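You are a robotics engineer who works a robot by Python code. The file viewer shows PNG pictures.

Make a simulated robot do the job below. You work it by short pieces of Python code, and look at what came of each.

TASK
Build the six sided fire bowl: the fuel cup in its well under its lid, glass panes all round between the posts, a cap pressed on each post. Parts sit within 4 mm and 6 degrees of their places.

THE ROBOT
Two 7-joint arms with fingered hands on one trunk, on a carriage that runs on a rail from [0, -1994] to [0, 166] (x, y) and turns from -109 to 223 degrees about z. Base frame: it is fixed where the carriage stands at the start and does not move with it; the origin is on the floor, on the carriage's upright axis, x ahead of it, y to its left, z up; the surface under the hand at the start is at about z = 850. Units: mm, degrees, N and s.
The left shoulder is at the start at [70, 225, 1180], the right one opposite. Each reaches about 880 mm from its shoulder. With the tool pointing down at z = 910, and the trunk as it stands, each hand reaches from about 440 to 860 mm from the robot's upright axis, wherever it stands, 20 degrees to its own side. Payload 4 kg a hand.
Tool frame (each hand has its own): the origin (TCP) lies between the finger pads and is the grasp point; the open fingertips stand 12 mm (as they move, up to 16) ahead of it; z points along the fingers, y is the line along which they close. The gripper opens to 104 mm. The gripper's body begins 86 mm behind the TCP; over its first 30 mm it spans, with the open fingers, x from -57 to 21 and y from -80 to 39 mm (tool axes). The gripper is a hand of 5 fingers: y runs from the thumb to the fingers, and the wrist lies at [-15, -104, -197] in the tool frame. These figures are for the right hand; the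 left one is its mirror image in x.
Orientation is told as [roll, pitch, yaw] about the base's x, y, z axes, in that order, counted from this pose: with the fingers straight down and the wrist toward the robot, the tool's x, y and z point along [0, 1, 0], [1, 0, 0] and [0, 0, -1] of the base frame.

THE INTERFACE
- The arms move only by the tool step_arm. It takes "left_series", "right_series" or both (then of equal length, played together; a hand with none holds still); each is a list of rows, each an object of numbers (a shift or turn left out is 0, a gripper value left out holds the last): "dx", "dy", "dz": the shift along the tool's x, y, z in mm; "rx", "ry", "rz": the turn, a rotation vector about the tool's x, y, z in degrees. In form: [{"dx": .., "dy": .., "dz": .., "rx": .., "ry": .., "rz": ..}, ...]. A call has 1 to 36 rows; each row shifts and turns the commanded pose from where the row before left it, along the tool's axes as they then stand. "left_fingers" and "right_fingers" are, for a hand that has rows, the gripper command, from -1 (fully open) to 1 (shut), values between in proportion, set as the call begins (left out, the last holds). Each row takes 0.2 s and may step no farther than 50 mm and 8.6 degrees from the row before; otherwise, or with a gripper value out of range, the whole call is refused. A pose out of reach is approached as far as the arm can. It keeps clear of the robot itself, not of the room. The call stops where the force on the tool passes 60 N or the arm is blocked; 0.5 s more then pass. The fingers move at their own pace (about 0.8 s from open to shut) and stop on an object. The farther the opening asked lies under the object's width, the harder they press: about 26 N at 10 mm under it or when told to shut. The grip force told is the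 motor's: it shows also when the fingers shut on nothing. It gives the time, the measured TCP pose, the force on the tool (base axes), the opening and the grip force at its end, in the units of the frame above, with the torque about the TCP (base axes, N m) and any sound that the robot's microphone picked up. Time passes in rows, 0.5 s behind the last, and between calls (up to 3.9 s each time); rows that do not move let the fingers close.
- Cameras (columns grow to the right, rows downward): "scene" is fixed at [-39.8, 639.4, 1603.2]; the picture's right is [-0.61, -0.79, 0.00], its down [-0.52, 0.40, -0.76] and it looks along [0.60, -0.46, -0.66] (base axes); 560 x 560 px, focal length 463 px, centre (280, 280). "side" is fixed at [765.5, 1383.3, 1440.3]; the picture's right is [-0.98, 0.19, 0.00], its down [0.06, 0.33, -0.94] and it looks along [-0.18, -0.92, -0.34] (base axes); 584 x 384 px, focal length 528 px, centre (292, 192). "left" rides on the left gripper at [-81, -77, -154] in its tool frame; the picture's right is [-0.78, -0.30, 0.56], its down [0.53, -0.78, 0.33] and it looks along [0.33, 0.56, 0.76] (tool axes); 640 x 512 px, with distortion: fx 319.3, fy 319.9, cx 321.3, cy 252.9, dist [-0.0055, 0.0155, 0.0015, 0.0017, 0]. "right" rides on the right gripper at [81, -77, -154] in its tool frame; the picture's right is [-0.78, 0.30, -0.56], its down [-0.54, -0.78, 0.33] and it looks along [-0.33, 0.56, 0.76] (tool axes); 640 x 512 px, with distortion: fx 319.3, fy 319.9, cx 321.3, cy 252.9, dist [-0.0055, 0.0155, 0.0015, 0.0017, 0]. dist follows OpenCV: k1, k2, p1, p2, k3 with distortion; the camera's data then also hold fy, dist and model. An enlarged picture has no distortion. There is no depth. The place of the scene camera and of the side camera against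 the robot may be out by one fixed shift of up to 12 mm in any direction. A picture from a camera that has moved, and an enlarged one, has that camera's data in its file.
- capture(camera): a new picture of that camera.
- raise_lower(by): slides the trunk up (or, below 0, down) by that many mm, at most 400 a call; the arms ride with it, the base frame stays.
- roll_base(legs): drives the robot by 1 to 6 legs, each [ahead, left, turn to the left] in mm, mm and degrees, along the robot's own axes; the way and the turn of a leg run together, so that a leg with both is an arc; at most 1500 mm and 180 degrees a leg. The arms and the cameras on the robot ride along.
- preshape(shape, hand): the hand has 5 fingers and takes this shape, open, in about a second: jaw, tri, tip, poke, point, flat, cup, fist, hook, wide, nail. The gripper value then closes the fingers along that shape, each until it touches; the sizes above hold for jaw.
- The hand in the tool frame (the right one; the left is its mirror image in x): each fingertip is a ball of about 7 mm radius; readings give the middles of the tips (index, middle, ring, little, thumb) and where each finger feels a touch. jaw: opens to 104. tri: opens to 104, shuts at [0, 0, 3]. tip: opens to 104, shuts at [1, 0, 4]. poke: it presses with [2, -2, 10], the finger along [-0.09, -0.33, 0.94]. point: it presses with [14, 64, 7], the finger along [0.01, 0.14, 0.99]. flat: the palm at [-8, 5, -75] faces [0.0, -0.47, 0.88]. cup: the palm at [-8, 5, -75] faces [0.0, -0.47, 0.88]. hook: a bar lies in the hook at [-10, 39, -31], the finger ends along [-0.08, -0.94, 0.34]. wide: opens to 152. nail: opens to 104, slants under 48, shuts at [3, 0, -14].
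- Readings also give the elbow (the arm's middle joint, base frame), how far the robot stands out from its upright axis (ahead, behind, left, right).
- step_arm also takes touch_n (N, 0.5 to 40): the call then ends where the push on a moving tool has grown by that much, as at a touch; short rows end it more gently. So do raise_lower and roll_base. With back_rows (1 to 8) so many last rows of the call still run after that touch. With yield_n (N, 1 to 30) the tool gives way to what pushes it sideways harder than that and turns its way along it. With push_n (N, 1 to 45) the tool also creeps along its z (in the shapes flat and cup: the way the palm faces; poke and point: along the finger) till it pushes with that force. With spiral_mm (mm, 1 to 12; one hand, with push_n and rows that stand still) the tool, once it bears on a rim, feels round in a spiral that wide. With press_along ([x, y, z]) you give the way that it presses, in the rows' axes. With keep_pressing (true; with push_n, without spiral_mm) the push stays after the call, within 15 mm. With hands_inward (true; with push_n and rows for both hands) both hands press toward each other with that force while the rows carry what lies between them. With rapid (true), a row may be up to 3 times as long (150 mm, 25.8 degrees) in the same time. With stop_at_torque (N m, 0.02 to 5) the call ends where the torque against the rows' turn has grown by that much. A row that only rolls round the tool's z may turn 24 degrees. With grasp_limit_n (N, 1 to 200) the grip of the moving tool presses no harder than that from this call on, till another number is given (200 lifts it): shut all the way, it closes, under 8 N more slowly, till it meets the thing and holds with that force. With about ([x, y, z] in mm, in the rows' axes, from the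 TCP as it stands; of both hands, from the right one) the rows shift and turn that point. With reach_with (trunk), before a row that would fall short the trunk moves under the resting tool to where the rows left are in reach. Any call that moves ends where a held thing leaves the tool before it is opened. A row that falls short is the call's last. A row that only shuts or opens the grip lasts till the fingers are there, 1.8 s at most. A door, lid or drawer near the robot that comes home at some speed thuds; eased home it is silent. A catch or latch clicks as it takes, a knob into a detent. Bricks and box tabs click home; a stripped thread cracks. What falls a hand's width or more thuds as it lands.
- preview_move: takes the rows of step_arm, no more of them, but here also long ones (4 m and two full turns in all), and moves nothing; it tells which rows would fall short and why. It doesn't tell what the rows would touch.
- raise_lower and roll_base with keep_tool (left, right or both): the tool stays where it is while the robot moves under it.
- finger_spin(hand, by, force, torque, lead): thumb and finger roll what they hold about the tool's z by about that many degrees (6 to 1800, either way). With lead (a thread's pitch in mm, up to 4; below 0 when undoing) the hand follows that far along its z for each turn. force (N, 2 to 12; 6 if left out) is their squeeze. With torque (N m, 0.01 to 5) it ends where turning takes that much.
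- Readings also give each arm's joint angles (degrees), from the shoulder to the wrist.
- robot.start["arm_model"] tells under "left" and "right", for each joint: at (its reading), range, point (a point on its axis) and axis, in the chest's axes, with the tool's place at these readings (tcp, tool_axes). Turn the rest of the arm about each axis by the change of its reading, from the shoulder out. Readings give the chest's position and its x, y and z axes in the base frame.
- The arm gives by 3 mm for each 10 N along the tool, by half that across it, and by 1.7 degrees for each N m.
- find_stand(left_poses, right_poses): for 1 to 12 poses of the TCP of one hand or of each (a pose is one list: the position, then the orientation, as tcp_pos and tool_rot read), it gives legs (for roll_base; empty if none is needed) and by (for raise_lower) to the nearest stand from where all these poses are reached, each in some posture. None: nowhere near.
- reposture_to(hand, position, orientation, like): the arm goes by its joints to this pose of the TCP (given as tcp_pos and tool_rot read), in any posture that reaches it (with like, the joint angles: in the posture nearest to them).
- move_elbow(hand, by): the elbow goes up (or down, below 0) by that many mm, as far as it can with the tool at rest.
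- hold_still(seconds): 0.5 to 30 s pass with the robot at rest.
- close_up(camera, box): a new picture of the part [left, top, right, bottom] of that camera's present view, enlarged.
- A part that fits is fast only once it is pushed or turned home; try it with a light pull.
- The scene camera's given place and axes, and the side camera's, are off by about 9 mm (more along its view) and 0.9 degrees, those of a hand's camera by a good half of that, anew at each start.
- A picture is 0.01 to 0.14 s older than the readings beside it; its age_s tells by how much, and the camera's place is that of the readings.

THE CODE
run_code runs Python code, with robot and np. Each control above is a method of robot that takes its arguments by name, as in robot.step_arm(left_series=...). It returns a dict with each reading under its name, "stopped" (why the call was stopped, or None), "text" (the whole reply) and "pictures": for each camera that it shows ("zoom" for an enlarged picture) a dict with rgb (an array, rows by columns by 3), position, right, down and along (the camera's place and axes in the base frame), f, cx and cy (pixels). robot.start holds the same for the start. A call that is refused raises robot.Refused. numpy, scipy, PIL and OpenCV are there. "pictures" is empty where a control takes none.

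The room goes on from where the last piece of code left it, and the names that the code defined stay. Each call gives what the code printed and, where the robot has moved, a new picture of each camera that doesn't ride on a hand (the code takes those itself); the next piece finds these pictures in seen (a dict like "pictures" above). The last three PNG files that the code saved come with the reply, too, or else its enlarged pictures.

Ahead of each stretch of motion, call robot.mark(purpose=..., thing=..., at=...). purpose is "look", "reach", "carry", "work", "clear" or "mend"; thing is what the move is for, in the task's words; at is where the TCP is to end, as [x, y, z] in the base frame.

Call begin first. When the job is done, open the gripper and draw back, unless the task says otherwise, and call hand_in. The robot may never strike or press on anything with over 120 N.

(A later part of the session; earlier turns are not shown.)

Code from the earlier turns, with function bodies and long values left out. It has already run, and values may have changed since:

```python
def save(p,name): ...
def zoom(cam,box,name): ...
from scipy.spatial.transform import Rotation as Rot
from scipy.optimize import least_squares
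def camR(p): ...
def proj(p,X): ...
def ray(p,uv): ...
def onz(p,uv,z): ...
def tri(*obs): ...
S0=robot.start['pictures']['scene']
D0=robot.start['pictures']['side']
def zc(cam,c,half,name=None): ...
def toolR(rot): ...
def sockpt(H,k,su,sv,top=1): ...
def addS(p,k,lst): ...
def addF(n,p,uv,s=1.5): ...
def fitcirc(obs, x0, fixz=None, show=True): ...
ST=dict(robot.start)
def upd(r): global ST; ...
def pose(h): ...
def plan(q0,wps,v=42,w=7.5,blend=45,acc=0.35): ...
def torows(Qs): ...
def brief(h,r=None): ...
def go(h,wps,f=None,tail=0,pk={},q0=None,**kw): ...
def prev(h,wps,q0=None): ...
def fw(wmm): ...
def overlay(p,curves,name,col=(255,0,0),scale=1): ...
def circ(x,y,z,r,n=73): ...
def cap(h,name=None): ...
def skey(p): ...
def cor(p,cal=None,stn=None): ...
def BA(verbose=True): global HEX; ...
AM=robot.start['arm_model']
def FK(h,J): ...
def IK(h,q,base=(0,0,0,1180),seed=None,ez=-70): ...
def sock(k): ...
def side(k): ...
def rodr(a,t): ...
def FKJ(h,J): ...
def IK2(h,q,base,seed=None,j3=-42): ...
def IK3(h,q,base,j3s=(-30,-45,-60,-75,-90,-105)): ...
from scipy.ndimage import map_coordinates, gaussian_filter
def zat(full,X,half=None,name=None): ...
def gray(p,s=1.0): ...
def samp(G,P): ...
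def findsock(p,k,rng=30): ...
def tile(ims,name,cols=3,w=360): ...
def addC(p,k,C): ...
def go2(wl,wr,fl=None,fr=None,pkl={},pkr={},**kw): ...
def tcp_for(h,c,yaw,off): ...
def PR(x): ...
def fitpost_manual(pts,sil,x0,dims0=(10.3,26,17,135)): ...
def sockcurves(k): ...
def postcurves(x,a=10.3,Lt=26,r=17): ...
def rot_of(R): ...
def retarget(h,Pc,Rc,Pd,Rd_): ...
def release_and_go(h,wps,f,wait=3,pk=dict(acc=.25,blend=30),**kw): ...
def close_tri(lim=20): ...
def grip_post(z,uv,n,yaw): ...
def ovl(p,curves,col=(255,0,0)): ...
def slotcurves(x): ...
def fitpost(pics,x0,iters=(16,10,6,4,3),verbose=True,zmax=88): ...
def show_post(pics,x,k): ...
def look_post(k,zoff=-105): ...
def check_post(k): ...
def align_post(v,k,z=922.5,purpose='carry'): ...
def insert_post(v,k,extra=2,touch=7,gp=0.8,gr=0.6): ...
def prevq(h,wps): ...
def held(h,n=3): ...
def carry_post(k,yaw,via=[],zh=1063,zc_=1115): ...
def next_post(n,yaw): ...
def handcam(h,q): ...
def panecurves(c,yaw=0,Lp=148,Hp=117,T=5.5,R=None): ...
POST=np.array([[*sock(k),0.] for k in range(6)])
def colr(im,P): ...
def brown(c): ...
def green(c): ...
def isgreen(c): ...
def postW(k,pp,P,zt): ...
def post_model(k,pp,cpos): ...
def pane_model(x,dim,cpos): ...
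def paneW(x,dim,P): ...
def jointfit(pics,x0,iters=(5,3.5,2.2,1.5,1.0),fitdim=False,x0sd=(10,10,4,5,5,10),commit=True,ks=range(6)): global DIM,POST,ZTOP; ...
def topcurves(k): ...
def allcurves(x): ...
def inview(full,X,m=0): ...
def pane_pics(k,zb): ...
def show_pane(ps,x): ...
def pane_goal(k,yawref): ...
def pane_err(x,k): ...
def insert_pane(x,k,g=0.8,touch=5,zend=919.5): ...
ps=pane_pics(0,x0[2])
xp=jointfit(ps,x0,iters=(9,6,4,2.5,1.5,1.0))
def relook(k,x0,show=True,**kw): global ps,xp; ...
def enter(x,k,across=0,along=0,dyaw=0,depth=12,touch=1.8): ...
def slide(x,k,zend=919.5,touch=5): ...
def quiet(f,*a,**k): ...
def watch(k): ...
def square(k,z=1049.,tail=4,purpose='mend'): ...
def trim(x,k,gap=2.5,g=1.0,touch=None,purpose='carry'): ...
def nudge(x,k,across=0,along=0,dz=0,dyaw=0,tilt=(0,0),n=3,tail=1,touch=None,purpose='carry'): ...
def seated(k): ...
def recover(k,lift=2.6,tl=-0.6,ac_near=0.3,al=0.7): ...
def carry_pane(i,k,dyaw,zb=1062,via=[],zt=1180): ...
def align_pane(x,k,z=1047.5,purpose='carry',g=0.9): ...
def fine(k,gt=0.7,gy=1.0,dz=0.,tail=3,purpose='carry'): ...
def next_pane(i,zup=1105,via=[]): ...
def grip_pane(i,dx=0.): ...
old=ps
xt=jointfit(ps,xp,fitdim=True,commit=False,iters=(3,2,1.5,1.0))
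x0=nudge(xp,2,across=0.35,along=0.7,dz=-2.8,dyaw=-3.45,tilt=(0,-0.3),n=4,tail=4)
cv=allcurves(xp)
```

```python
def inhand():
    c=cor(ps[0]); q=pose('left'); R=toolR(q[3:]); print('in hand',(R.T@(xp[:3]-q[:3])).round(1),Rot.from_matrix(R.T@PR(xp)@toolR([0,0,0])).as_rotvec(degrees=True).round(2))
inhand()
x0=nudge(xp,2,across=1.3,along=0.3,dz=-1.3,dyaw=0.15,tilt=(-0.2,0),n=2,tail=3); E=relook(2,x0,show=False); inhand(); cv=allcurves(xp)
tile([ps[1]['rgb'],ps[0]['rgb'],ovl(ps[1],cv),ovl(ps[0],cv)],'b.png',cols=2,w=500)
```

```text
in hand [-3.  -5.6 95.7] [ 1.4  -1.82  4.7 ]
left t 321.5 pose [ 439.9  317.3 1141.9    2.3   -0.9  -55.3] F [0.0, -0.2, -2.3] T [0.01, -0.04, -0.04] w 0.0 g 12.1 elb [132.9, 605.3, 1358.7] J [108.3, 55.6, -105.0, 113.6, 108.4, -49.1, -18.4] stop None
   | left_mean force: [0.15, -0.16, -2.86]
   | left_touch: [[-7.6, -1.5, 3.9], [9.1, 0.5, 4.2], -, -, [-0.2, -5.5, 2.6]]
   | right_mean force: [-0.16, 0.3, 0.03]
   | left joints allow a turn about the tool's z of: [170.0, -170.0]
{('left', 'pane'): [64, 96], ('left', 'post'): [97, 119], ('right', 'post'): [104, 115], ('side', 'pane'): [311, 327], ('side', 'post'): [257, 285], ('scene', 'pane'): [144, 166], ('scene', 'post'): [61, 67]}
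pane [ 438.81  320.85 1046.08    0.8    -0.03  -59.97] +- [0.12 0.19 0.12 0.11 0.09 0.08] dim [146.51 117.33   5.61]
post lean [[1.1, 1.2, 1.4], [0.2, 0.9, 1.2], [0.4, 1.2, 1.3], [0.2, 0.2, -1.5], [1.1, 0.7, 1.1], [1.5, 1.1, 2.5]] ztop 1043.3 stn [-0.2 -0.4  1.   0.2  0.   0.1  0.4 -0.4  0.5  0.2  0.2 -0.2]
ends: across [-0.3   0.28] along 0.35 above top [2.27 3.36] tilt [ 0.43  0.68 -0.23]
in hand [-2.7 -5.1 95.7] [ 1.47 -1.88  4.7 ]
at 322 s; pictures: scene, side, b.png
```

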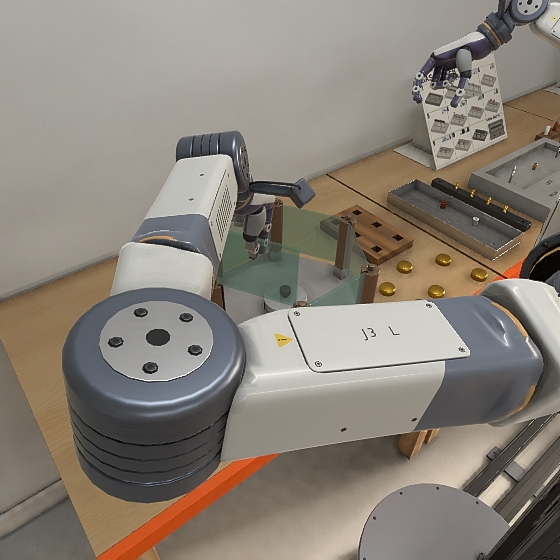

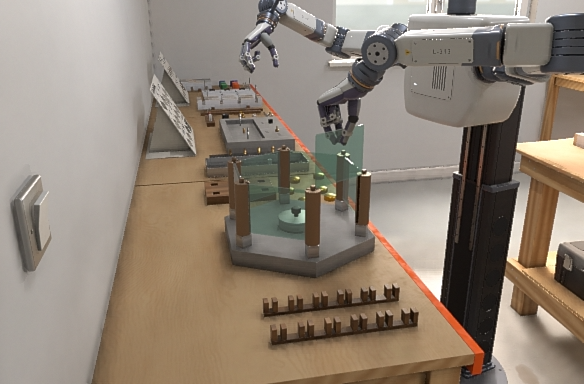

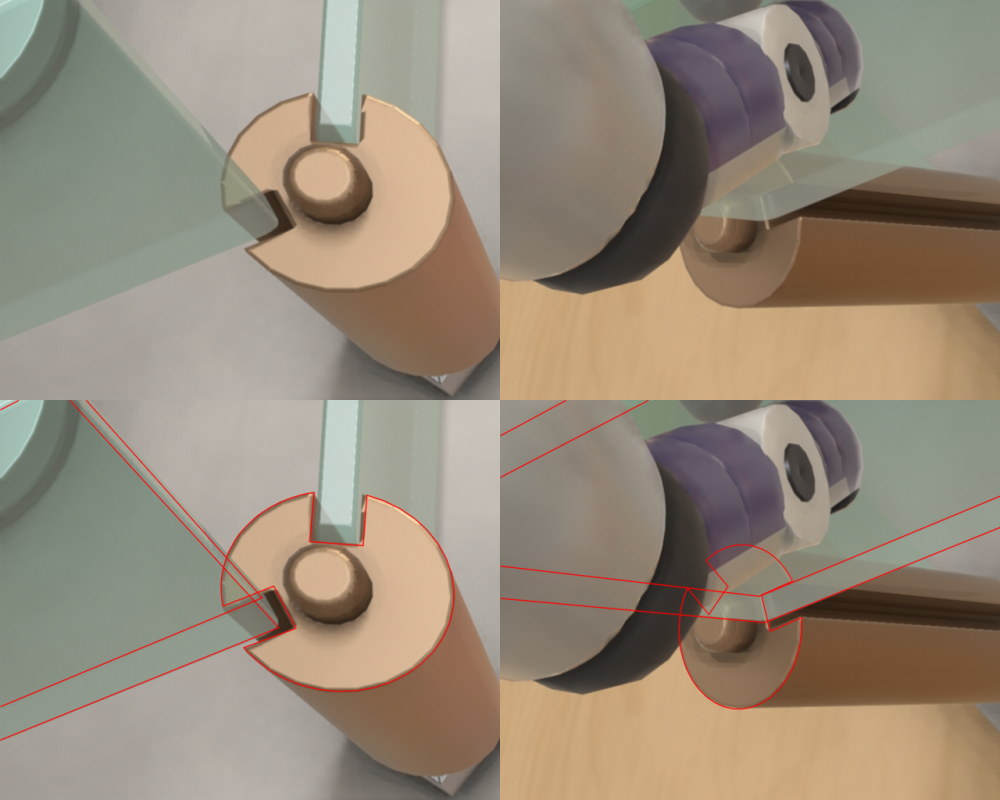

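```python
x0=enter(xp,2,depth=7,touch=1.6); E=relook(2,x0); inhand()
```

```text
left t 323.4 pose [ 440.6  316.1 1132.5    2.3   -0.9  -55.3] F [0.7, 0.5, -2.3] T [-0.03, 0.03, 0.0] w 0.0 g 11.6 elb [134.3, 604.3, 1352.2] J [107.2, 55.5, -105.4, 113.7, 107.3, -48.1, -18.4] stop None
   | left_touch: [[-8.8, -1.9, 3.8], [8.8, 0.9, 4.5], -, -, [-1.0, -5.8, 3.1]]
   | left joints allow a turn about the tool's z of: [170.0, -170.0]
{('left', 'pane'): [72, 97], ('left', 'post'): [96, 111], ('right', 'post'): [100, 117], ('side', 'pane'): [291, 300], ('side', 'post'): [244, 271], ('scene', 'pane'): [136, 146], ('scene', 'post'): [60, 63]}
pane [ 437.96  320.4  1036.84    1.13    0.67  -60.19] +- [0.13 0.17 0.12 0.11 0.1  0.08] dim [146.51 117.33   5.61]
post lean [[1.1, 1.3, 1.4], [0.1, 1.0, 1.2], [0.3, 1.0, 1.4], [0.2, 0.1, -1.4], [1.0, 0.8, 1.1], [1.5, 1.2, 2.5]] ztop 1043.2 stn [-0.5 -1.2  1.6  0.3 -0.   0.2  0.5 -0.4  0.5  0.2  0.1 -0.1]
ends: across [-0.75  0.38] along -0.45 above top [-6.31 -6.36] tilt [-0.02  1.32 -0.44]
in hand [-3.6 -6.5 95.5] [ 2.12 -2.3   4.94]
at 323 s; pictures: scene, side, a.png
```

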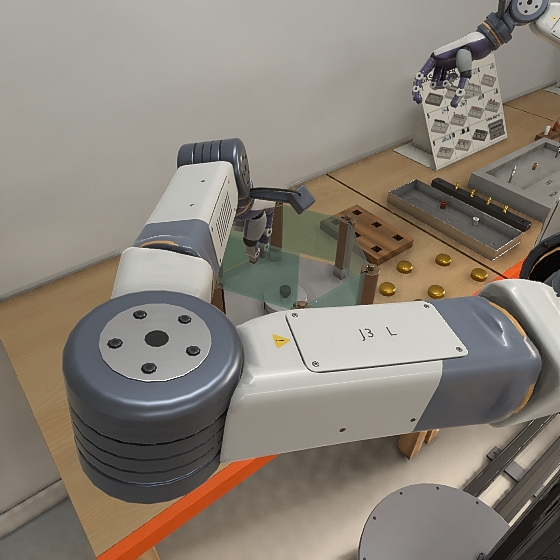

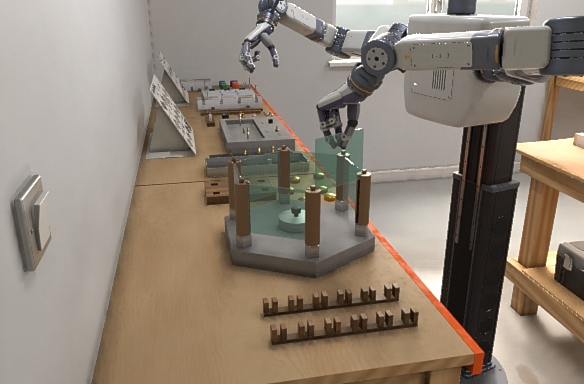

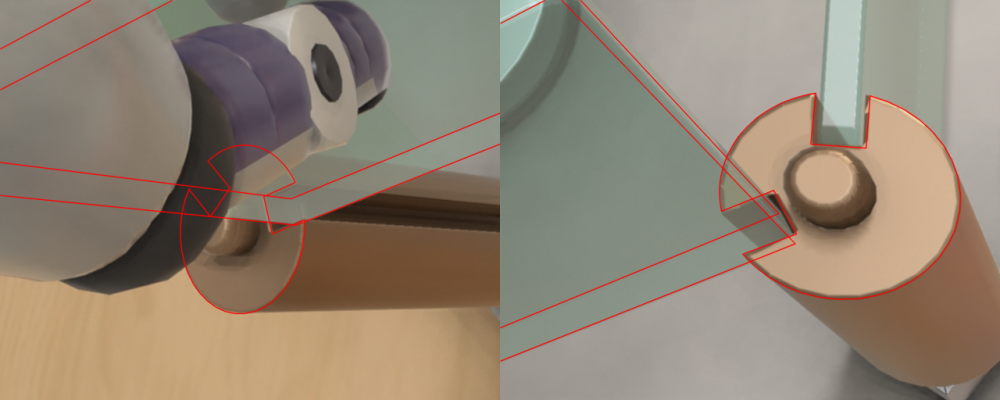

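```python
x0=slide(xp,2,touch=4); print(x0); seated(2)
```

```text
left t 329.1 pose [ 440.8  316.8 1021.     2.2   -2.   -55.3] F [0.4, -0.2, -1.6] T [0.02, 0.01, 0.04] w 0.0 g 11.8 elb [145.9, 604.4, 1310.4] J [95.2, 54.5, -111.6, 112.2, 97.1, -34.7, -20.1] stop stopped in row 25 (left hand): the force on the tool changed by as much as was asked; the commanded pose now lies on the row's line, as far along as the tool got
   | left_touch: [[-9.2, -0.8, 4.3], [8.8, -0.1, 3.2], -, -, [-1.0, -6.0, 1.9]]
   | left joints allow a turn about the tool's z of: [170.0, -10.0]
   | stopped in row 25 (left hand): the force on the tool changed by as much as was asked; the commanded pose now lies on the row's line, as far along as the tool got
[438.61 320.34 925.34   0.     0.   -60.02]
at 329 s; pictures: scene, side, a.png
```

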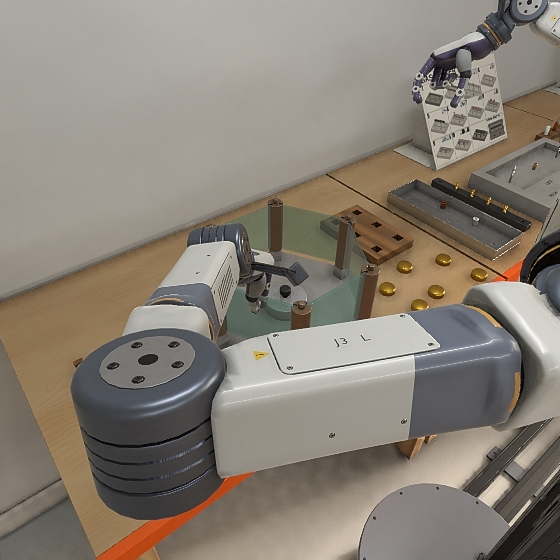

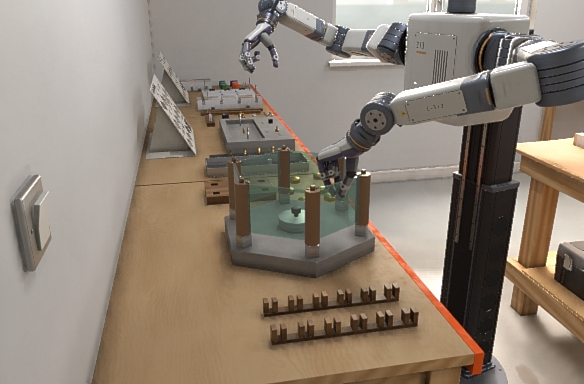

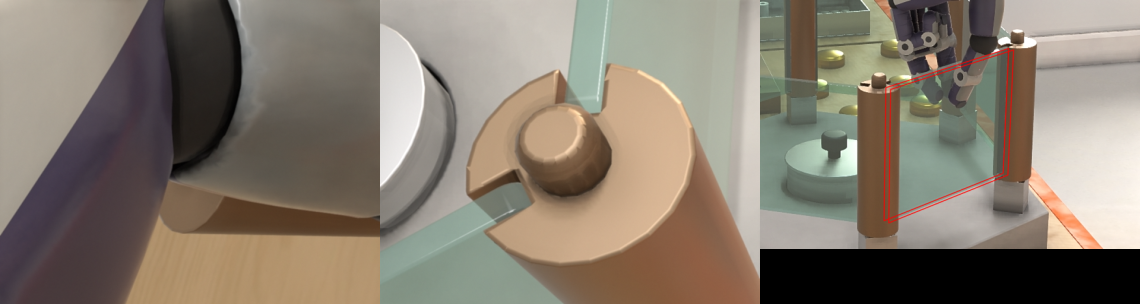

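```python
CAP0=np.array([(464,-146),(423,-246),(334,-269),(435,-51),(359,-136),(352,-65)],float)
Rx=cap('right'); s=zc('scene',(432,285),60); print([inview(Rx,np.r_[c,860],0) for c in CAP0])
tile([Rx['rgb'],s['rgb']],'b.png',cols=2,w=640)
```

```text
[np.True_, np.True_, np.False_, np.True_, np.True_, np.True_]
at 329 s; pictures: b.png
```

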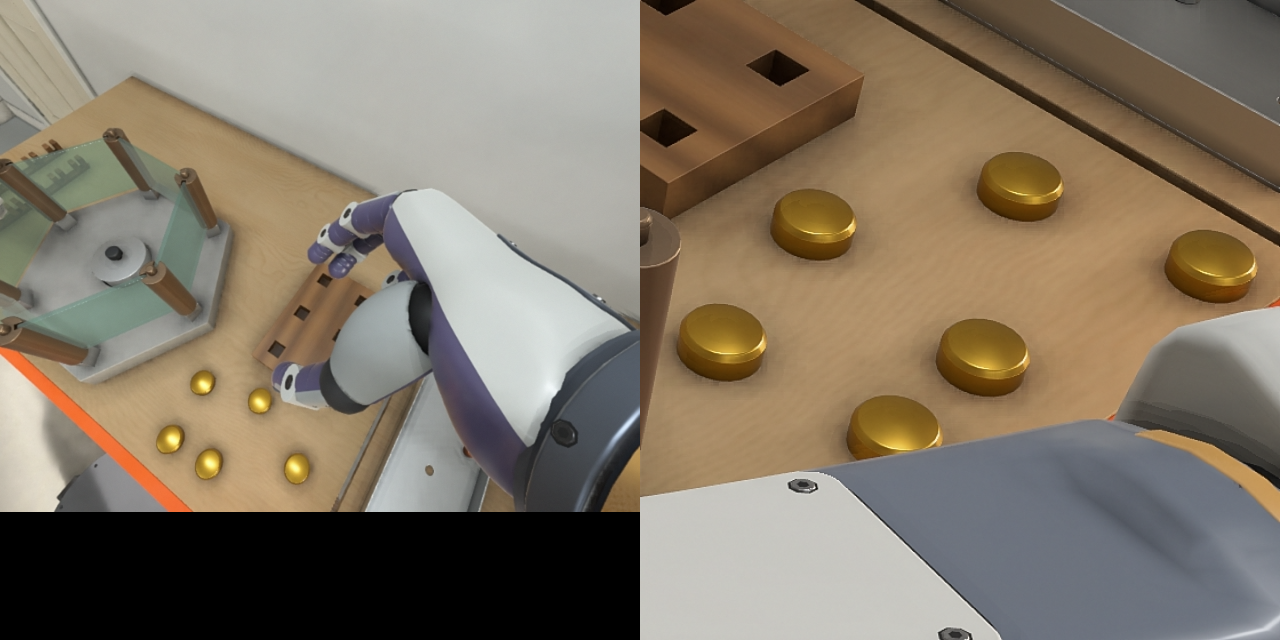

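```python
zs=[zat(S0,[352+83,-65+14,858],24),zat(D0,[352,-65,858],22),zat(Rx,[435,-51,858],30),zat(Rx,[423,-246,858],30)]
tile([ovl(z,[circ(*c,850,19) for c in CAP0]+[circ(*c,863,19) for c in CAP0]) for z in zs],'b.png',cols=2,w=560)
```

```text
at 329 s; pictures: b.png
```

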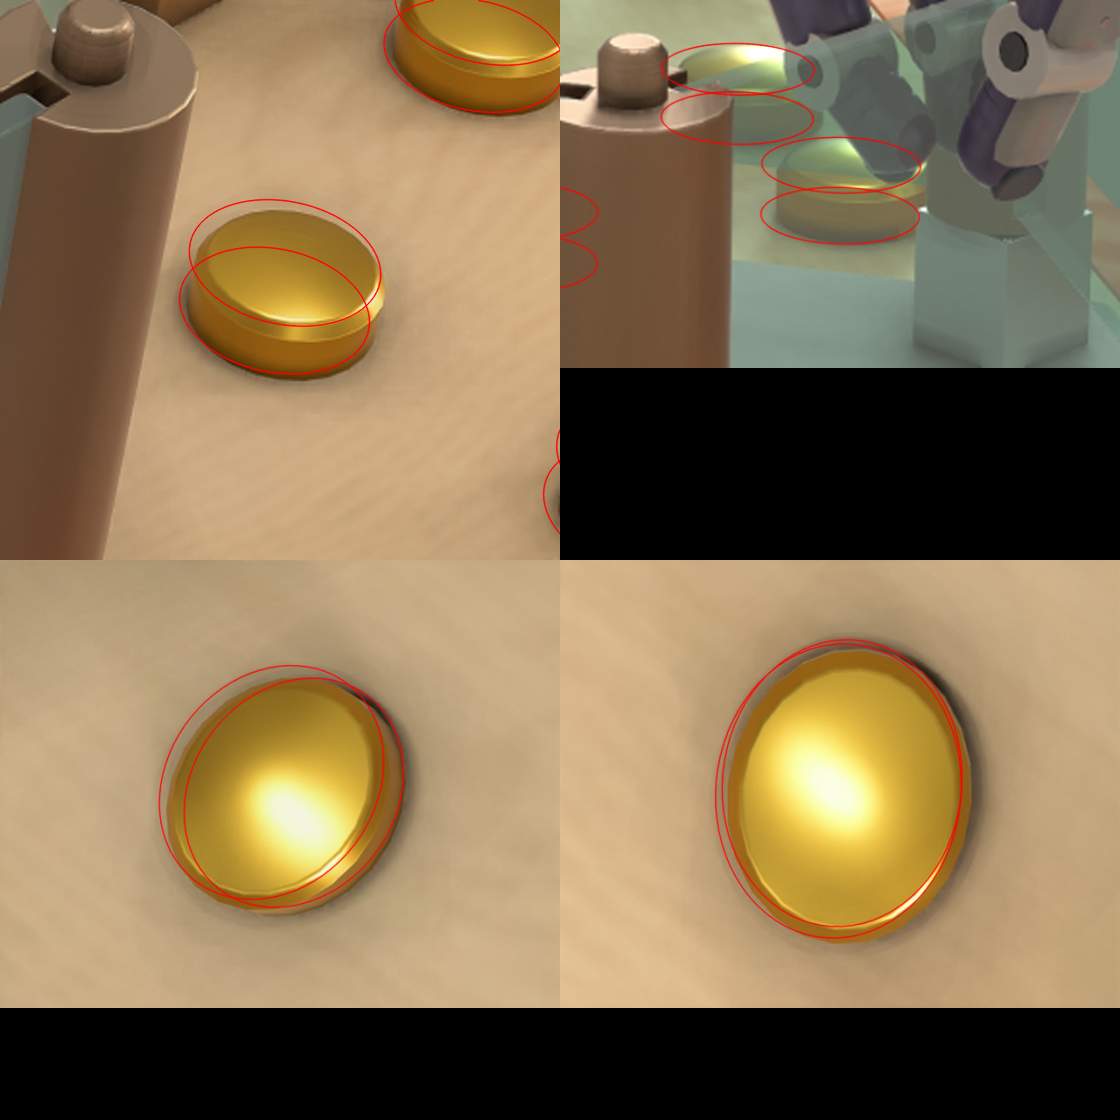

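```python
CD=np.array([18.8,11.,16.7,13.5])
def capP(x,d,n=72):
    t=np.linspace(0,2*np.pi,n,endpoint=False); c,s=np.cos(t),np.sin(t)
    P=np.vstack([np.c_[d[0]*c,d[0]*s,0*t],np.c_[d[0]*c,d[0]*s,0*t+d[1]],np.c_[d[2]*c,d[2]*s,0*t+d[3]]])
    return P@Rot.from_rotvec(np.radians([x[3],x[4],0])).as_matrix().T+x[:3]
def capcurves(x,d=None):
    P=capP(x,CD if d is None else d); return [np.vstack([P[i*72:(i+1)*72],P[i*72]]) for i in range(3)]
def gold(c): return (c[...,1]-c[...,2])/(c.sum(-1)+25)
from scipy.spatial import ConvexHull
def cap_edges(c,im,x,d,rng,N=60):
    P=capP(x,d); dep=((P-c['position'])@c['along']).mean()
    if dep<30: return None
    u=proj(c,P); H=u[ConvexHull(u).vertices]; H=np.vstack([H,H[0]]); s=np.r_[0,np.cumsum(np.linalg.norm(np.diff(H,axis=0),axis=1))]
    ip=lambda a:np.stack([np.interp(a%s[-1],s,H[:,j]) for j in(0,1)],1)
    a=np.linspace(0,s[-1],N,endpoint=False); U=ip(a); t=ip(a+s[-1]/100)-ip(a-s[-1]/100); n=np.stack([t[:,1],-t[:,0]],1); n/=np.linalg.norm(n,axis=1)[:,None]; n*=np.sign(((U-u.mean(0))*n).sum(1))[:,None]
    h,w=im.shape[:2]; m=(U[:,0]>6)&(U[:,0]<w-6)&(U[:,1]>6)&(U[:,1]<h-6)
    if m.sum()<4: return None
    U,n=U[m],n[m]; sc=c['f']/dep; Q=U[:,None]+(np.linspace(-rng,rng,61)*sc)[None,:,None]*n[:,None]; Nn=n[:,None]
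    ci,co,ci3,co3=colr(im,Q-Nn*1.4),colr(im,Q+Nn*1.4),colr(im,Q-Nn*3.5),colr(im,Q+Nn*3.5)
    g=(gold(ci)-gold(co))*(gold(ci3)>0.16)*(gold(co3)<0.17)
    i=g.argmax(1); j=np.arange(len(U)); ok=(g[j,i]>0.035)&(i>0)&(i<60)
    if ok.sum()<3: return None
    return n[ok],Q[j,i][ok],np.hypot(0.9,0.2*sc)
def cap_res(c,x,d,o): n,E,s=o; return ((proj(c,capP(x,d))@n.T).max(0)-(E*n).sum(1))/s
def fit_table(pics,XY,fitdim=True,iters=(5,3,1.5,1.0)):
    global CD
    IM=[gaussian_filter(np.asarray(p['rgb'],float),(0.9,0.9,0)) for p in pics]; C=[cor(p) for p in pics]; m=len(XY)
    v0=np.r_[np.ravel(XY),CD,850.]; v=v0.copy(); sd=np.r_[np.full(2*m,10.),np.full(4,2. if fitdim else .01),0.5]
    X=lambda v,i:np.r_[v[2*i:2*i+2],v[-1],0,0]
    for rng in iters:
        obs=[(ip,i,cap_edges(C[ip],IM[ip],X(v,i),v[-5:-1],rng)) for ip in range(len(pics)) for i in range(m)]; obs=[o for o in obs if o[2] is not None]
        def res(v):
            r=np.concatenate([cap_res(C[ip],X(v,i),v[-5:-1],o) for ip,i,o in obs]); fs=max(1,rng); return np.r_[np.sign(r)*fs*np.sqrt(np.log1p((r/fs)**2))*0.5,(v-v0)/sd]
        v=least_squares(res,v,max_nfev=10).x
    print([(pics[ip]['cam'],i,int((np.abs(cap_res(C[ip],X(v,i),v[-5:-1],o))<1.2).sum()),len(o[0])) for ip,i,o in obs]); print(v[:2*m].reshape(m,2).round(1).tolist(),v[-5:].round(2))
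    if fitdim: CD=v[-5:-1].copy()
    return v[:2*m].reshape(m,2),v[-1]
pics=[zat(S0,np.r_[c,857],47) for c in CAP0[[0,4]]]+[zat(S0,[380,-260,857],47),zat(S0,[400,-55,857],47),zat(D0,[400,-150,857],49)]+[zat(Rx,np.r_[c,857],54) for c in CAP0[[0,1,3,4,5]]]
CAPS,zt_=fit_table(pics,CAP0)
cv=sum([capcurves(np.r_[c,zt_,0,0]) for c in CAPS],[]); tile([ovl(pics[i],cv) for i in(1,2,4,8)],'b.png',cols=2,w=520)
```

```text
[('scene', 0, 54, 57), ('scene', 1, 49, 50), ('scene', 3, 55, 57), ('scene', 4, 55, 58), ('scene', 5, 33, 35), ('scene', 0, 54, 58), ('scene', 1, 55, 59), ('scene', 2, 36, 37), ('scene', 3, 22, 24), ('scene', 4, 54, 58), ('scene', 5, 33, 36), ('scene', 1, 55, 59), ('scene', 2, 53, 57), ('scene', 4, 54, 56), ('scene', 5, 20, 21), ('scene', 0, 53, 57), ('scene', 1, 35, 36), ('scene', 3, 56, 59), ('scene', 4, 53, 59), ('scene', 5, 35, 36), ('right', 0, 15, 45), ('right', 3, 18, 20), ('right', 1, 21, 60), ('right', 0, 13, 22), ('right', 3, 50, 53), ('right', 4, 32, 51), ('right', 5, 49, 53), ('right', 3, 6, 7), ('right', 4, 32, 46), ('right', 5, 49, 53)]
[[463.4, -147.5], [422.1, -248.4], [332.2, -270.3], [433.9, -52.0], [357.3, -136.1], [349.1, -66.2]] [ 18.73   9.75  16.69  13.46 848.86]
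at 329 s; pictures: b.png
```

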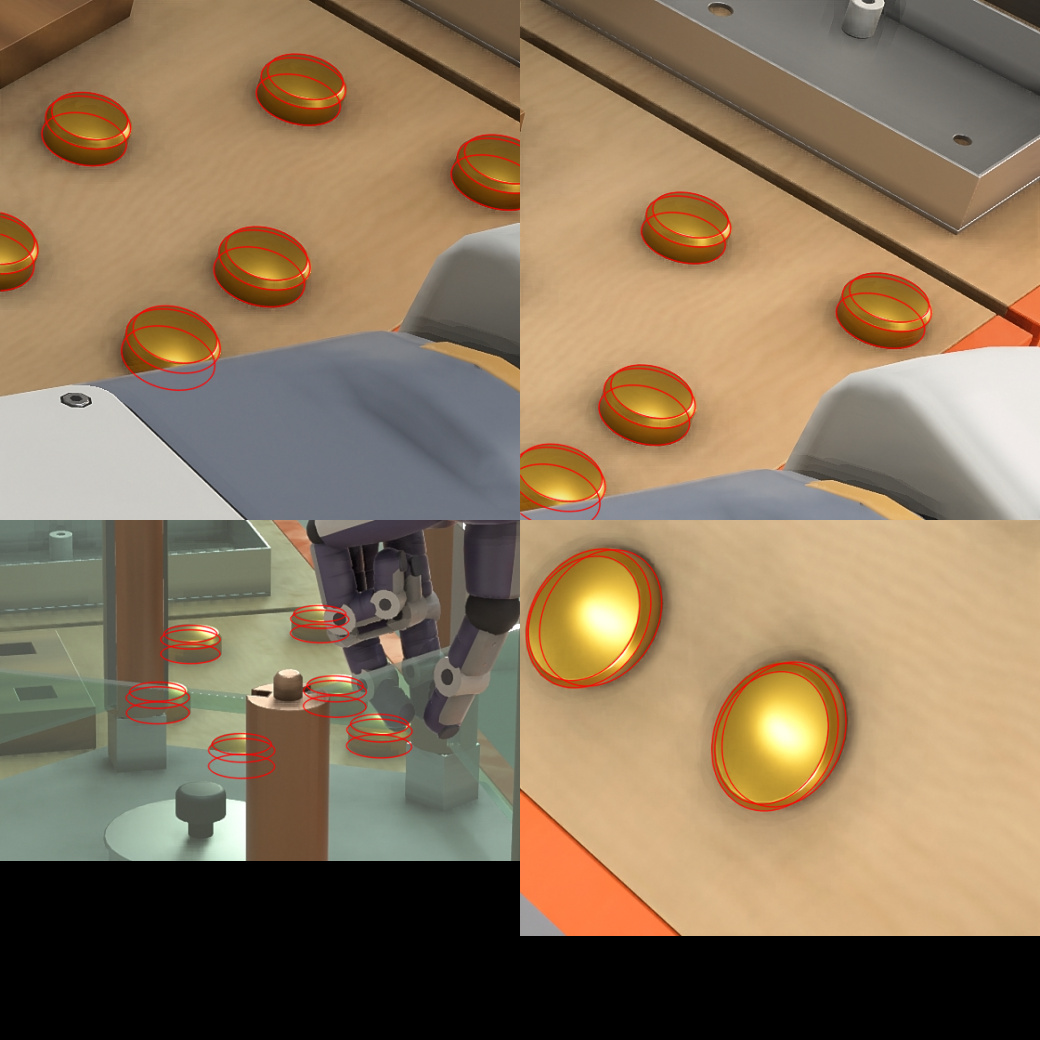

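```python
print({k:ST[k] for k in ST if k.startswith('right') or 'chest' in k})
import time
def mtab(base,T,yaws,j3s=(-30,-50,-70,-90,-110)):
    for name,p in T: print(name,[int(IK3('right',[*p,0,0,y],base,j3s)[1]) for y in yaws])
T=[('c%d'%i,[*c,861]) for i,c in enumerate(CAPS)]+[('k%d'%k,[*sock(k),1070]) for k in range(6)]
yaws=[-75,-60,-45,-30,-15,0,15,30,45,60]; t=time.time(); print(yaws)
for b in[(0,58,15,120),(0,58,15,200)]: print(b); mtab(b,T,yaws)
print(time.time()-t); print(AM['right']['range'])
```

```text
{'right_tcp_pos': [524.2, -207.1, 1237.6], 'right_tool_rot': [33.2, 5.2, 15.1], 'right_force': [0.4, -0.7, 0.1], 'right_ft_torque': [0.01, 0.03, -0.03], 'right_width': 62.6, 'right_grasp_force': 0.1, 'right_shape': 'tri', 'right_fingertips': [[8.8, 38.9, 4.3], [-9.3, 37.6, 4.2], [-24.4, -7.1, -55.6], [-36.9, -7.6, -62.6], [0.5, -39.0, 2.5]], 'right_joint angles': [128.4, 97.1, -105.9, 109.8, -68.6, 72.2, -152.5], 'right_elbow': [197.1, -473.2, 1281.7], 'chest position': [1.3, 58.3, 1300.0], 'chest axes': [[0.9658, 0.2594, -0.0002], [-0.2594, 0.9658, -0.0002], [0.0002, 0.0002, 1.0]], 'right_mean force': [-0.16, 0.3, 0.03], "right joints allow a turn about the tool's z of": [140.0, -10.0], 'right_touch': [[6.6, 15.7, 4.3], [-6.4, 13.0, 3.3], None, None, [1.1, -18.8, 3.4]]}
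[-75, -60, -45, -30, -15, 0, 15, 30, 45, 60]
(0, 58, 15, 120)
c0 [-99, -99, -99, -99, -99, -99, -99, -99, -99, -99]
c1 [-99, -99, -99, -99, -99, -99, -99, -99, -99, -99]
c2 [-99, -99, -99, -99, -99, -99, -99, -99, -99, -99]
c3 [-99, -99, -99, -99, -99, -99, -99, -99, -99, -99]
c4 [-99, -99, -99, -99, -99, -99, -99, -99, -99, -99]
c5 [-99, -99, -99, -99, -99, -99, -99, -99, -99, -99]
k0 [-99, -99, -99, -99, -99, -99, -99, -99, -99, -99]
k1 [-99, -99, -99, -99, -99, -99, -99, -99, -99, -99]
k2 [-99, -99, -99, -99, -99, -99, -99, -99, -99, -99]
k3 [-99, -99, -99, -99, -99, -99, -99, -99, -99, -99]
k4 [-99, -99, -99, -99, -99, -99, -99, -99, -99, -99]
k5 [-99, -99, -99, -99, -99, -99, -99, -99, -99, -99]
(0, 58, 15, 200)
c0 [-99, -99, -99, -99, -99, -99, -99, -99, -99, -99]
c1 [-99, -99, -99, -99, -99, -99, -99, -99, -99, -99]
c2 [-99, -99, -99, -99, -99, -99, -99, -99, -99, -99]
c3 [-99, -99, -99, -99, -99, -99, -99, -99, -99, -99]
c4 [-99, -99, -99, -99, -99, -99, -99, -99, -99, -99]
c5 [-99, -99, -99, -99, -99, -99, -99, -99, -99, -99]
k0 [-99, -99, -99, -99, -99, -99, -99, -99, -99, -99]
k1 [-99, -99, -99, -99, -99, -99, -99, -99, -99, -99]
k2 [-99, -99, -99, -99, -99, -99, -99, -99, -99, -99]
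k3 [-99, -99, -99, -99, -99, -99, -99, -99, -99, -99]
k4 [-99, -99, -99, -99, -99, -99, -99, -99, -99, -99]
k5 [-99, -99, -99, -99, -99, -99, -99, -99, -99, -99]
8.364925146102905
[[-66.0, 170.0], [-23.0, 147.0], [-147.0, 147.0], [2.0, 144.0], [-164.0, 164.0], [-115.0, 115.0], [-172.0, 172.0]]
at 329 s; pictures: none, as the robot has not moved
```

```python
print(IK2('right',pose('right'),(1,58,15,1300),j3=-105.9))
print(yaws)
for b in[(1,58,15,1300),(1,58,15,1380)]: print(b); mtab(b,T,yaws)
```

```text
(array([ 128.1 ,   97.1 , -105.9 ,  109.86,  -68.56,   71.9 , -152.61]), np.float64(19.390213829045422), array([ 200.53, -473.23, 1281.49]))
[-75, -60, -45, -30, -15, 0, 15, 30, 45, 60]
(1, 58, 15, 1300)
c0 [15, 17, 11, 2, -5, -7, -1, 9, 20, -15]
c1 [21, 10, 0, -8, -14, -21, -23, -19, 17, -23]
c2 [10, -1, -14, -25, -34, -43, -53, -64, -93, 10]
c3 [9, 9, 11, 7, -1, -8, -10, 0, 10, 19]
c4 [6, 6, 1, -9, -19, -25, -23, -20, -11, 13]
c5 [3, 0, 1, -2, -13, -20, -23, -14, -1, 8]
k0 [9, 14, 20, 27, 35, 37, 37, 41, 23, -5]
k1 [-99, -99, -2, 12, 18, 24, 29, 32, 27, 0]
k2 [-99, -99, -6, 0, 6, 11, 16, 21, 24, 26]
k3 [1, 1, 3, 5, 8, 12, 17, 22, 30, 32]
k4 [11, 12, 13, 14, 16, 11, 7, 5, 5, 7]
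k5 [5, 8, 11, 16, 22, 20, 18, 19, 22, 16]
(1, 58, 15, 1380)
c0 [22, 16, 5, -4, -12, -15, -8, 5, 11, -4]
c1 [17, 6, -4, -14, -21, -24, -25, -21, 4, -81]
c2 [7, -5, -17, -28, -38, -46, -57, -72, -97, -7]
c3 [15, 16, 10, 0, -8, -15, -17, -5, 4, 9]
c4 [13, 8, -3, -15, -24, -31, -28, -21, -5, 9]
c5 [9, 8, 2, -9, -19, -26, -29, -19, -3, 5]
k0 [14, 18, 24, 30, 37, 34, 35, 37, 27, -5]
k1 [-99, -99, -99, 9, 17, 23, 27, 31, 29, -1]
k2 [-99, -99, -9, 0, 5, 11, 16, 20, 24, 26]
k3 [1, 2, 4, 6, 10, 14, 18, 23, 25, 27]
k4 [8, 6, 4, 4, 6, 10, 12, 10, 10, 11]
k5 [8, 9, 12, 16, 23, 22, 20, 22, 25, 20]
at 329 s; pictures: none, as the robot has not moved
```

```python
b=(1,58,15,1300)
for i in(1,2,4,5):
    for y in(-60,0,30,60):
        J,mg,el=IK3('right',[*CAPS[i],861,0,0,y],b,(-10,-30,-50,-70,-90,-110,-130)); print(i,y,J.round(),round(mg),el.round())
for b in[(1,58,-15,1300),(1,120,-15,1300),(1,166,-15,1300),(1,166,0,1300),(1,58,-30,1300),(1,-60,15,1300),(1,-100,45,1300)]: print(b); mtab(b,T,[-45,-30,-15,0,15,30,45,60])
```

```text
1 -60 [  77.   70. -130.  126. -150.   86.  -27.] 14 [ 326. -414. 1258.]
1 0 [  73.   91. -130.  127. -185.   45.  -74.] -21 [ 220. -468. 1285.]
1 30 [  76.   96. -130.  120. -176.   16. -109.] -12 [ 192. -475. 1293.]
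1 60 [ -27.   98.  -30.  111. -188.   -9. -113.] -24 [ 246. -459. 1326.]
2 -60 [  64.   78. -130.  136. -165.   90.  -20.] -1 [ 279. -442. 1253.]
2 0 [  57.   99. -130.  133. -206.   47.  -62.] -42 [ 177. -478. 1309.]
2 30 [  63.  106. -130.  126. -216.   17.  -79.] -52 [ 141. -481. 1323.]
2 60 [  23.  102.  -90.  119. -149.   -9. -161.] 11 [ 196. -472. 1346.]
4 -60 [  72.   46. -130.  132. -141.  101.   -2.] 14 [ 410. -308. 1212.]
4 0 [ -39.   41.  -10.  138. -187.   66. -123.] -23 [  42. -391. 1085.]
4 30 [ -42.   65.  -10.  135. -173.   42. -131.] -9 [ 125. -459. 1177.]
4 60 [ -24.   84.  -30.  129. -150.   20. -159.] 13 [ 211. -467. 1250.]
5 -60 [  75.   29. -130.  127. -128.  101.    7.] 14 [ 447. -214. 1209.]
5 0 [  64.   52. -130.  138. -181.   89.  -54.] -17 [ 381. -339. 1191.]
5 30 [ -34.   32.  -10.  137. -170.   59. -163.] -6 [  33. -351. 1049.]
5 60 [  -1.   72.  -50.  132. -156.   35. -155.] 8 [ 220. -446. 1181.]
(1, 58, -15, 1300)
c0 [16, 10, 6, 6, 11, 23, 4, -35]
c1 [9, 4, 1, 6, 18, 20, -22, -55]
c2 [0, -6, -7, 3, 14, 19, -20, -56]
c3 [17, 11, 6, 3, 4, 11, 23, -1]
c4 [7, 0, -5, -7, -1, 11, 18, -9]
c5 [7, 2, -3, -6, -6, 2, 14, 11]
k0 [-19, -4, 2, 7, 10, 12, -7, -34]
k1 [-99, -99, -99, -99, -99, -99, -99, -99]
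k2 [-99, -99, -99, -34, -25, -20, -17, -17]
k3 [-24, -19, -14, -10, -5, -1, 2, -44]
k4 [-2, 0, 5, 10, 19, 26, 27, 29]
k5 [14, 18, 23, 30, 35, 38, 26, -4]
(1, 120, -15, 1300)
c0 [14, 9, 6, 7, 18, 25, -15, -50]
c1 [9, 4, 4, 14, 25, -3, -45, -66]
c2 [0, -5, 0, 12, 22, -4, -50, -70]
c3 [15, 8, 4, 2, 5, 16, 19, -18]
c4 [4, -2, -6, -4, 7, 15, 7, -32]
c5 [7, 0, -6, -8, -3, 9, 15, -5]
k0 [0, 7, 13, 17, 20, 18, -9, -35]
k1 [-99, -99, -99, -18, -11, -8, -16, -99]
k2 [-99, -32, -22, -15, -10, -6, -4, -3]
k3 [-12, -8, -4, 0, 4, 9, 12, 15]
k4 [8, 12, 17, 22, 20, 19, 21, 24]
k5 [24, 29, 34, 37, 37, 37, 17, -12]
(1, 166, -15, 1300)
c0 [13, 8, 6, 11, 23, 11, -33, -59]
c1 [9, 6, 9, 21, 23, -26, -56, -75]
c2 [0, -1, 6, 19, 23, -33, -61, -78]
c3 [13, 7, 3, 2, 9, 22, 7, -32]
c4 [3, -3, -6, 1, 13, 17, -10, -49]
c5 [4, -2, -7, -7, 3, 15, 16, -21]
k0 [9, 15, 20, 24, 27, 15, -12, -37]
k1 [-99, -99, -11, -4, 0, 2, -9, -38]
k2 [-26, -17, -11, -6, -1, 2, 4, 5]
k3 [-10, -6, 0, 7, 12, 16, 20, 23]
k4 [17, 21, 19, 16, 15, 15, 18, 21]
k5 [24, 32, 37, 37, 38, 37, 9, -18]
(1, 166, 0, 1300)
c0 [9, 3, 0, 7, 18, 26, -26, -57]
c1 [4, 0, 2, 10, 26, -26, -61, -79]
c2 [-7, -14, -19, -22, -14, 9, -13, -103]
c3 [11, 3, -2, -4, 4, 17, 22, -21]
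c4 [-1, -10, -13, -9, -1, 15, 4, -50]
c5 [1, -8, -14, -14, -4, 8, 15, -8]
k0 [27, 35, 37, 37, 41, 29, 1, -24]
k1 [1, 9, 15, 20, 24, 27, 12, -15]
k2 [-3, 2, 7, 11, 16, 20, 23, 22]
k3 [3, 6, 9, 14, 19, 25, 24, -61]
k4 [13, 14, 9, 6, 4, 4, 6, 9]
k5 [17, 24, 25, 24, 25, 27, 17, -11]
(1, 58, -30, 1300)
c0 [17, 13, 11, 12, 20, 23, -14, -47]
c1 [13, 9, 8, 13, 24, 4, -36, -60]
c2 [3, 0, 0, 7, 19, 8, -31, -59]
c3 [16, 11, 8, 8, 11, 21, 14, -21]
c4 [8, 2, 0, 0, 5, 19, 9, -24]
c5 [9, 2, 0, -1, 1, 10, 22, -5]
k0 [-99, -99, -99, -22, -17, -18, -99, -99]
k1 [-99, -99, -99, -99, -99, -99, -99, -99]
k2 [-99, -99, -99, -99, -99, -99, -99, -99]
k3 [-38, -32, -27, -22, -18, -14, -11, -9]
k4 [-9, -3, 0, 5, 9, 13, 16, 17]
k5 [0, 5, 10, 14, 17, 20, 10, -17]
(1, -60, 15, 1300)
c0 [14, 11, 2, -3, -6, 2, 14, 18]
c1 [9, -1, -9, -14, -9, -1, 15, 10]
c2 [-3, -15, -25, -30, -31, -32, -30, -13]
c3 [9, 12, 9, 1, -2, -4, 2, 16]
c4 [0, 3, -6, -14, -19, -14, 0, 9]
c5 [0, 0, 1, -7, -13, -15, -8, 4]
k0 [14, 20, 26, 33, 36, 40, 28, 0]
k1 [-99, -99, -99, -99, -4, 4, 4, -17]
k2 [-99, -99, -99, -99, -10, -3, 0, 2]
k3 [-14, -9, -4, 0, 4, 9, 13, 17]
k4 [10, 12, 15, 19, 24, 25, 23, 24]
k5 [13, 18, 24, 31, 32, 31, 32, 33]
(1, -100, 45, 1300)
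c0 [14, 8, -3, -13, -21, -26, -32, -32]
c1 [4, -9, -21, -33, -44, -55, -66, -80]
c2 [-7, -22, -36, -48, -59, -68, -76, -84]
c3 [9, 9, 8, -2, -11, -17, -13, -5]
c4 [1, 0, -8, -22, -32, -39, -40, -42]
c5 [0, -2, -1, -9, -20, -28, -28, -21]
k0 [12, 18, 24, 33, 37, 37, 39, 20]
k1 [-7, 16, 29, 37, 37, 38, 39, 20]
k2 [-99, 8, 19, 24, 30, 34, 37, 40]
k3 [5, 9, 13, 18, 25, 32, 37, 37]
k4 [7, 8, 9, 11, 13, 10, 7, 7]
k5 [3, 6, 10, 15, 13, 12, 13, 15]
at 329 s; pictures: none, as the robot has not moved
```

```python
print(AM['right']['at'],AM['left']['at'])
def IK4(h,q,base,j3s=(-60,-80,-100,-120,-135),seed0=(75,75,-100,120,30,-55,80)):
    best=None
    for j3 in j3s:
        s=np.array(seed0,float); s[2]=j3
        J,mg,el=IK2(h,q,base,seed=s,j3=j3)
        if J[5]>0: mg=-98
        if best is None or mg>best[1]: best=(J,mg,el)
    return best
yaws=[-60,-45,-30,-15,0,15,30,45,60]; print(yaws)
for b in[(1,58,15,1300),(1,58,15,1360)]:
    print(b)
    for name,p in T: print(name,[int(IK4('right',[*p,0,0,y],b)[1]) for y in yaws])
for name,p in T: J,mg,el=IK4('right',[*p,0,0,15],(1,58,15,1300)); print(name,J.round(),round(mg),el.round())
```

```text
[66.47, 61.71, -39.49, 113.51, -114.97, 93.75, -141.07] [71.79, 42.65, -31.68, 103.23, 54.89, -109.07, 34.21]
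[-60, -45, -30, -15, 0, 15, 30, 45, 60]
(1, 58, 15, 1300)
c0 [14, 25, 24, 22, 23, 24, 27, 31, 35]
c1 [22, 20, 19, 20, 22, 25, 29, 33, 35]
c2 [12, 11, 11, 13, 15, 18, 22, 26, 12]
c3 [4, 14, 19, 22, 20, 20, 21, 24, 28]
c4 [3, 11, 11, 10, 10, 11, 13, 16, 20]
c5 [-3, 5, 8, 12, 11, 10, 11, 13, 16]
k0 [20, 26, 26, 29, 39, 47, 48, 55, 59]
k1 [-99, -1, 11, 18, 23, 28, 31, 34, 34]
k2 [-99, -6, 0, 5, 11, 16, 20, 24, 26]
k3 [-1, 0, 4, 8, 14, 21, 25, 30, 32]
k4 [3, 1, 8, 16, 11, 7, 6, 5, 7]
k5 [14, 20, 24, 22, 20, 19, 19, 22, 26]
(1, 58, 15, 1360)
c0 [20, 26, 33, 32, 32, 33, 36, 40, 44]
c1 [27, 30, 29, 29, 31, 34, 38, 42, -98]
c2 [23, 22, 22, 23, 25, 28, 31, 32, -3]
c3 [10, 15, 24, 29, 30, 30, 31, 33, 37]
c4 [9, 14, 22, 21, 21, 22, 24, 26, 29]
c5 [2, 7, 14, 22, 21, 21, 22, 24, 26]
k0 [23, 26, 26, 32, 42, 46, 52, 60, 58]
k1 [-99, -11, 10, 17, 23, 27, 31, 33, 33]
k2 [-99, -8, 0, 5, 10, 15, 20, 23, 25]
k3 [-2, -1, 0, 4, 9, 17, 26, 31, 34]
k4 [-5, -1, 4, 15, 14, 10, 8, 8, 10]
k5 [12, 20, 23, 25, 22, 21, 22, 24, 28]
c0 [  69.   76. -120.  124.    4.  -46.   94.] 25 [ 298. -433. 1255.]
c1 [  43.   93. -100.  124.   -8.  -31.   97.] 25 [ 212. -471. 1298.]
c2 [  48.  101. -120.  130.  -35.  -34.  114.] 19 [ 173. -478. 1325.]
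c3 [ 33.  62. -80. 128.   5. -66.  83.] 21 [ 298. -397. 1154.]
c4 [ 17.  79. -80. 137. -12. -58.  94.] 12 [ 239. -453. 1221.]
c5 [  1.  62. -60. 138.  -9. -71.  79.] 11 [ 216. -419. 1125.]
k0 [  93.   33. -100.   94.   57.  -66.   70.] 47 [ 456. -229. 1313.]
k1 [  92.    5. -100.   67.   61.  -66.   71.] 28 [ 459.  -66. 1310.]
k2 [  93.   -7. -100.   76.   58.  -78.   90.] 16 [ 435.    4. 1317.]
k3 [  96.   -2. -100.  111.   58.  -94.  115.] 21 [ 445.  -24. 1331.]
k4 [ 139.   -1. -135.  141.   59.  -53.  147.] 8 [ 347.  -63. 1548.]
k5 [ 57.  48. -60. 130.  41. -95.  68.] 19 [ 391. -318. 1178.]
at 329 s; pictures: none, as the robot has not moved
```

```python
B=(1.3,58.3,15,1300)
def fkw(h,J,base=B):
    p,r,pts,_=FKJ(h,J); Rb=rodr([0,0,1],np.radians(base[2])); o=np.array([base[0],base[1],base[3]]); return Rb@p+o,Rb@r,[Rb@x+o for x in pts]
J0=np.array(ST['right_joint angles'])
for tgt in([*CAPS[0],1000,0,0,55],[*CAPS[0],960,0,0,55],[*CAPS[1],960,0,0,25]):
  for j3 in(-100,-120):
    J1,mg,el=IK4('right',tgt,B,j3s=(j3,)); print(np.round(tgt),J1.round(),round(mg))
    for f in(.2,.4,.6,.8):
        p,R,pts=fkw('right',J0+(J1-J0)*f); print('    ',p.round(),'cam',(p+R@[81,-77,-154]).round(),'z',R[:,2].round(2))
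s=zat(S0,[500,-150,865],47); c=cor(s); 
tile([ovl(s,[np.array([[510,-95,875],[510,-230,875.]]),np.array([[510,-95,850],[510,-230,850.]])])],'b.png',cols=1,w=500)
```

```text
[ 463. -147. 1000.    0.    0.   55.] [  78.   93. -100.  129.   79.  -36.   -5.] 20
     [ 516. -108. 1309.] cam [ 524. -253. 1432.] z [-0.28  0.96 -0.11]
     [ 567.  -99. 1355.] cam [ 575. -289. 1347.] z [0.2  0.79 0.58]
     [ 634. -136. 1287.] cam [ 542. -282. 1205.] z [0.87 0.29 0.39]
     [ 611. -160. 1126.] cam [ 432. -226. 1131.] z [ 0.86 -0.04 -0.5 ]
[ 463. -147. 1000.    0.    0.   55.] [  99.   94. -120.  129.   79.  -37.   -5.] 20
     [ 517. -107. 1310.] cam [ 524. -254. 1431.] z [-0.27  0.96 -0.1 ]
     [ 569.  -99. 1357.] cam [ 576. -289. 1346.] z [0.2  0.78 0.59]
     [ 636. -138. 1288.] cam [ 543. -282. 1204.] z [0.88 0.28 0.4 ]
     [ 612. -161. 1126.] cam [ 433. -225. 1130.] z [ 0.86 -0.05 -0.5 ]
[ 463. -147.  960.    0.    0.   55.] [  71.   90. -100.  126.   73.  -29.   -2.] 23
     [ 518. -109. 1294.] cam [ 530. -250. 1421.] z [-0.29  0.95 -0.13]
     [ 568.  -92. 1326.] cam [ 583. -282. 1327.] z [0.19 0.83 0.52]
     [ 632. -123. 1251.] cam [ 547. -277. 1179.] z [0.87 0.36 0.34]
     [ 608. -150. 1091.] cam [ 434. -226. 1099.] z [ 0.86  0.01 -0.52]
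[ 463. -147.  960.    0.    0.   55.] [  91.   91. -120.  126.   73.  -30.   -2.] 23
     [ 518. -107. 1294.] cam [ 531. -249. 1420.] z [-0.29  0.95 -0.12]
     [ 568.  -91. 1326.] cam [ 584. -281. 1325.] z [0.19 0.82 0.53]
     [ 632. -122. 1251.] cam [ 547. -276. 1177.] z [0.87 0.36 0.34]
     [ 608. -149. 1090.] cam [ 433. -225. 1098.] z [ 0.86  0.01 -0.52]
[ 422. -248.  960.    0.    0.   25.] [  60.  108. -100.  133.   38.  -24.   45.] 16
     [ 520. -131. 1260.] cam [ 533. -267. 1392.] z [-0.19  0.97 -0.15]
     [ 556. -128. 1261.] cam [ 557. -317. 1274.] z [0.37 0.84 0.4 ]
     [ 585. -173. 1186.] cam [ 477. -320. 1135.] z [0.94 0.31 0.12]
     [ 541. -221. 1061.] cam [ 358. -263. 1089.] z [ 0.76 -0.08 -0.65]
[ 422. -248.  960.    0.    0.   25.] [  87.  112. -120.  133.   49.  -31.   29.] 16
     [ 520. -129. 1275.] cam [ 527. -271. 1402.] z [-0.2   0.97 -0.12]
     [ 563. -135. 1291.] cam [ 555. -326. 1290.] z [0.36 0.79 0.5 ]
     [ 601. -192. 1215.] cam [ 486. -327. 1146.] z [0.95 0.21 0.24]
     [ 557. -241. 1074.] cam [ 369. -266. 1090.] z [ 0.79 -0.16 -0.59]
at 329 s; pictures: b.png
```

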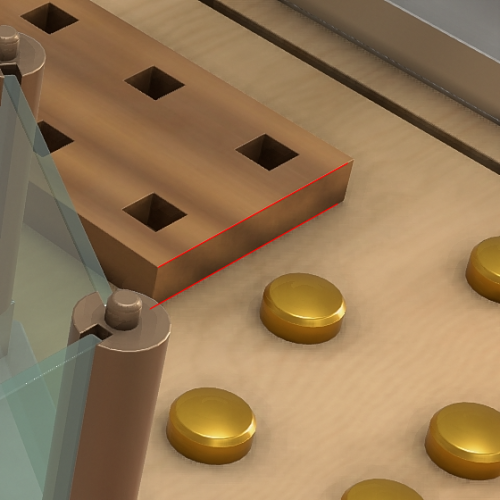

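```python
q=pose('left'); wps=[[q[0],q[1],1108,1,-1,q[5],24],[400,480,1125,0,0,-30,42],[340,680,1080,0,0,0,42]]
if prevq('left',wps):
    robot.mark(purpose='clear',thing='glass pane',at=[340,680,1080])
    release_and_go('left',wps,fw(29),wait=2)
    pics=[zat(S0,[510,196,990],110),zat(D0,[510,196,980],100)]; tile([p['rgb'] for p in pics],'b.png',cols=2,w=600)
```

```text
['every row is in reach']
left t 334.0 pose [ 337.7  680.1 1078.    -0.4    0.1    0. ] F [-0.4, 0.0, 0.6] T [0.0, 0.0, 0.0] w 30.8 g 0.1 elb [-79.8, 622.9, 1294.1] J [98.9, 93.2, -102.1, 98.4, 96.9, -50.9, -12.6] stop None
   | left joints allow a turn about the tool's z of: [150.0, -180.0]
at 334 s; pictures: scene, side, b.png
```

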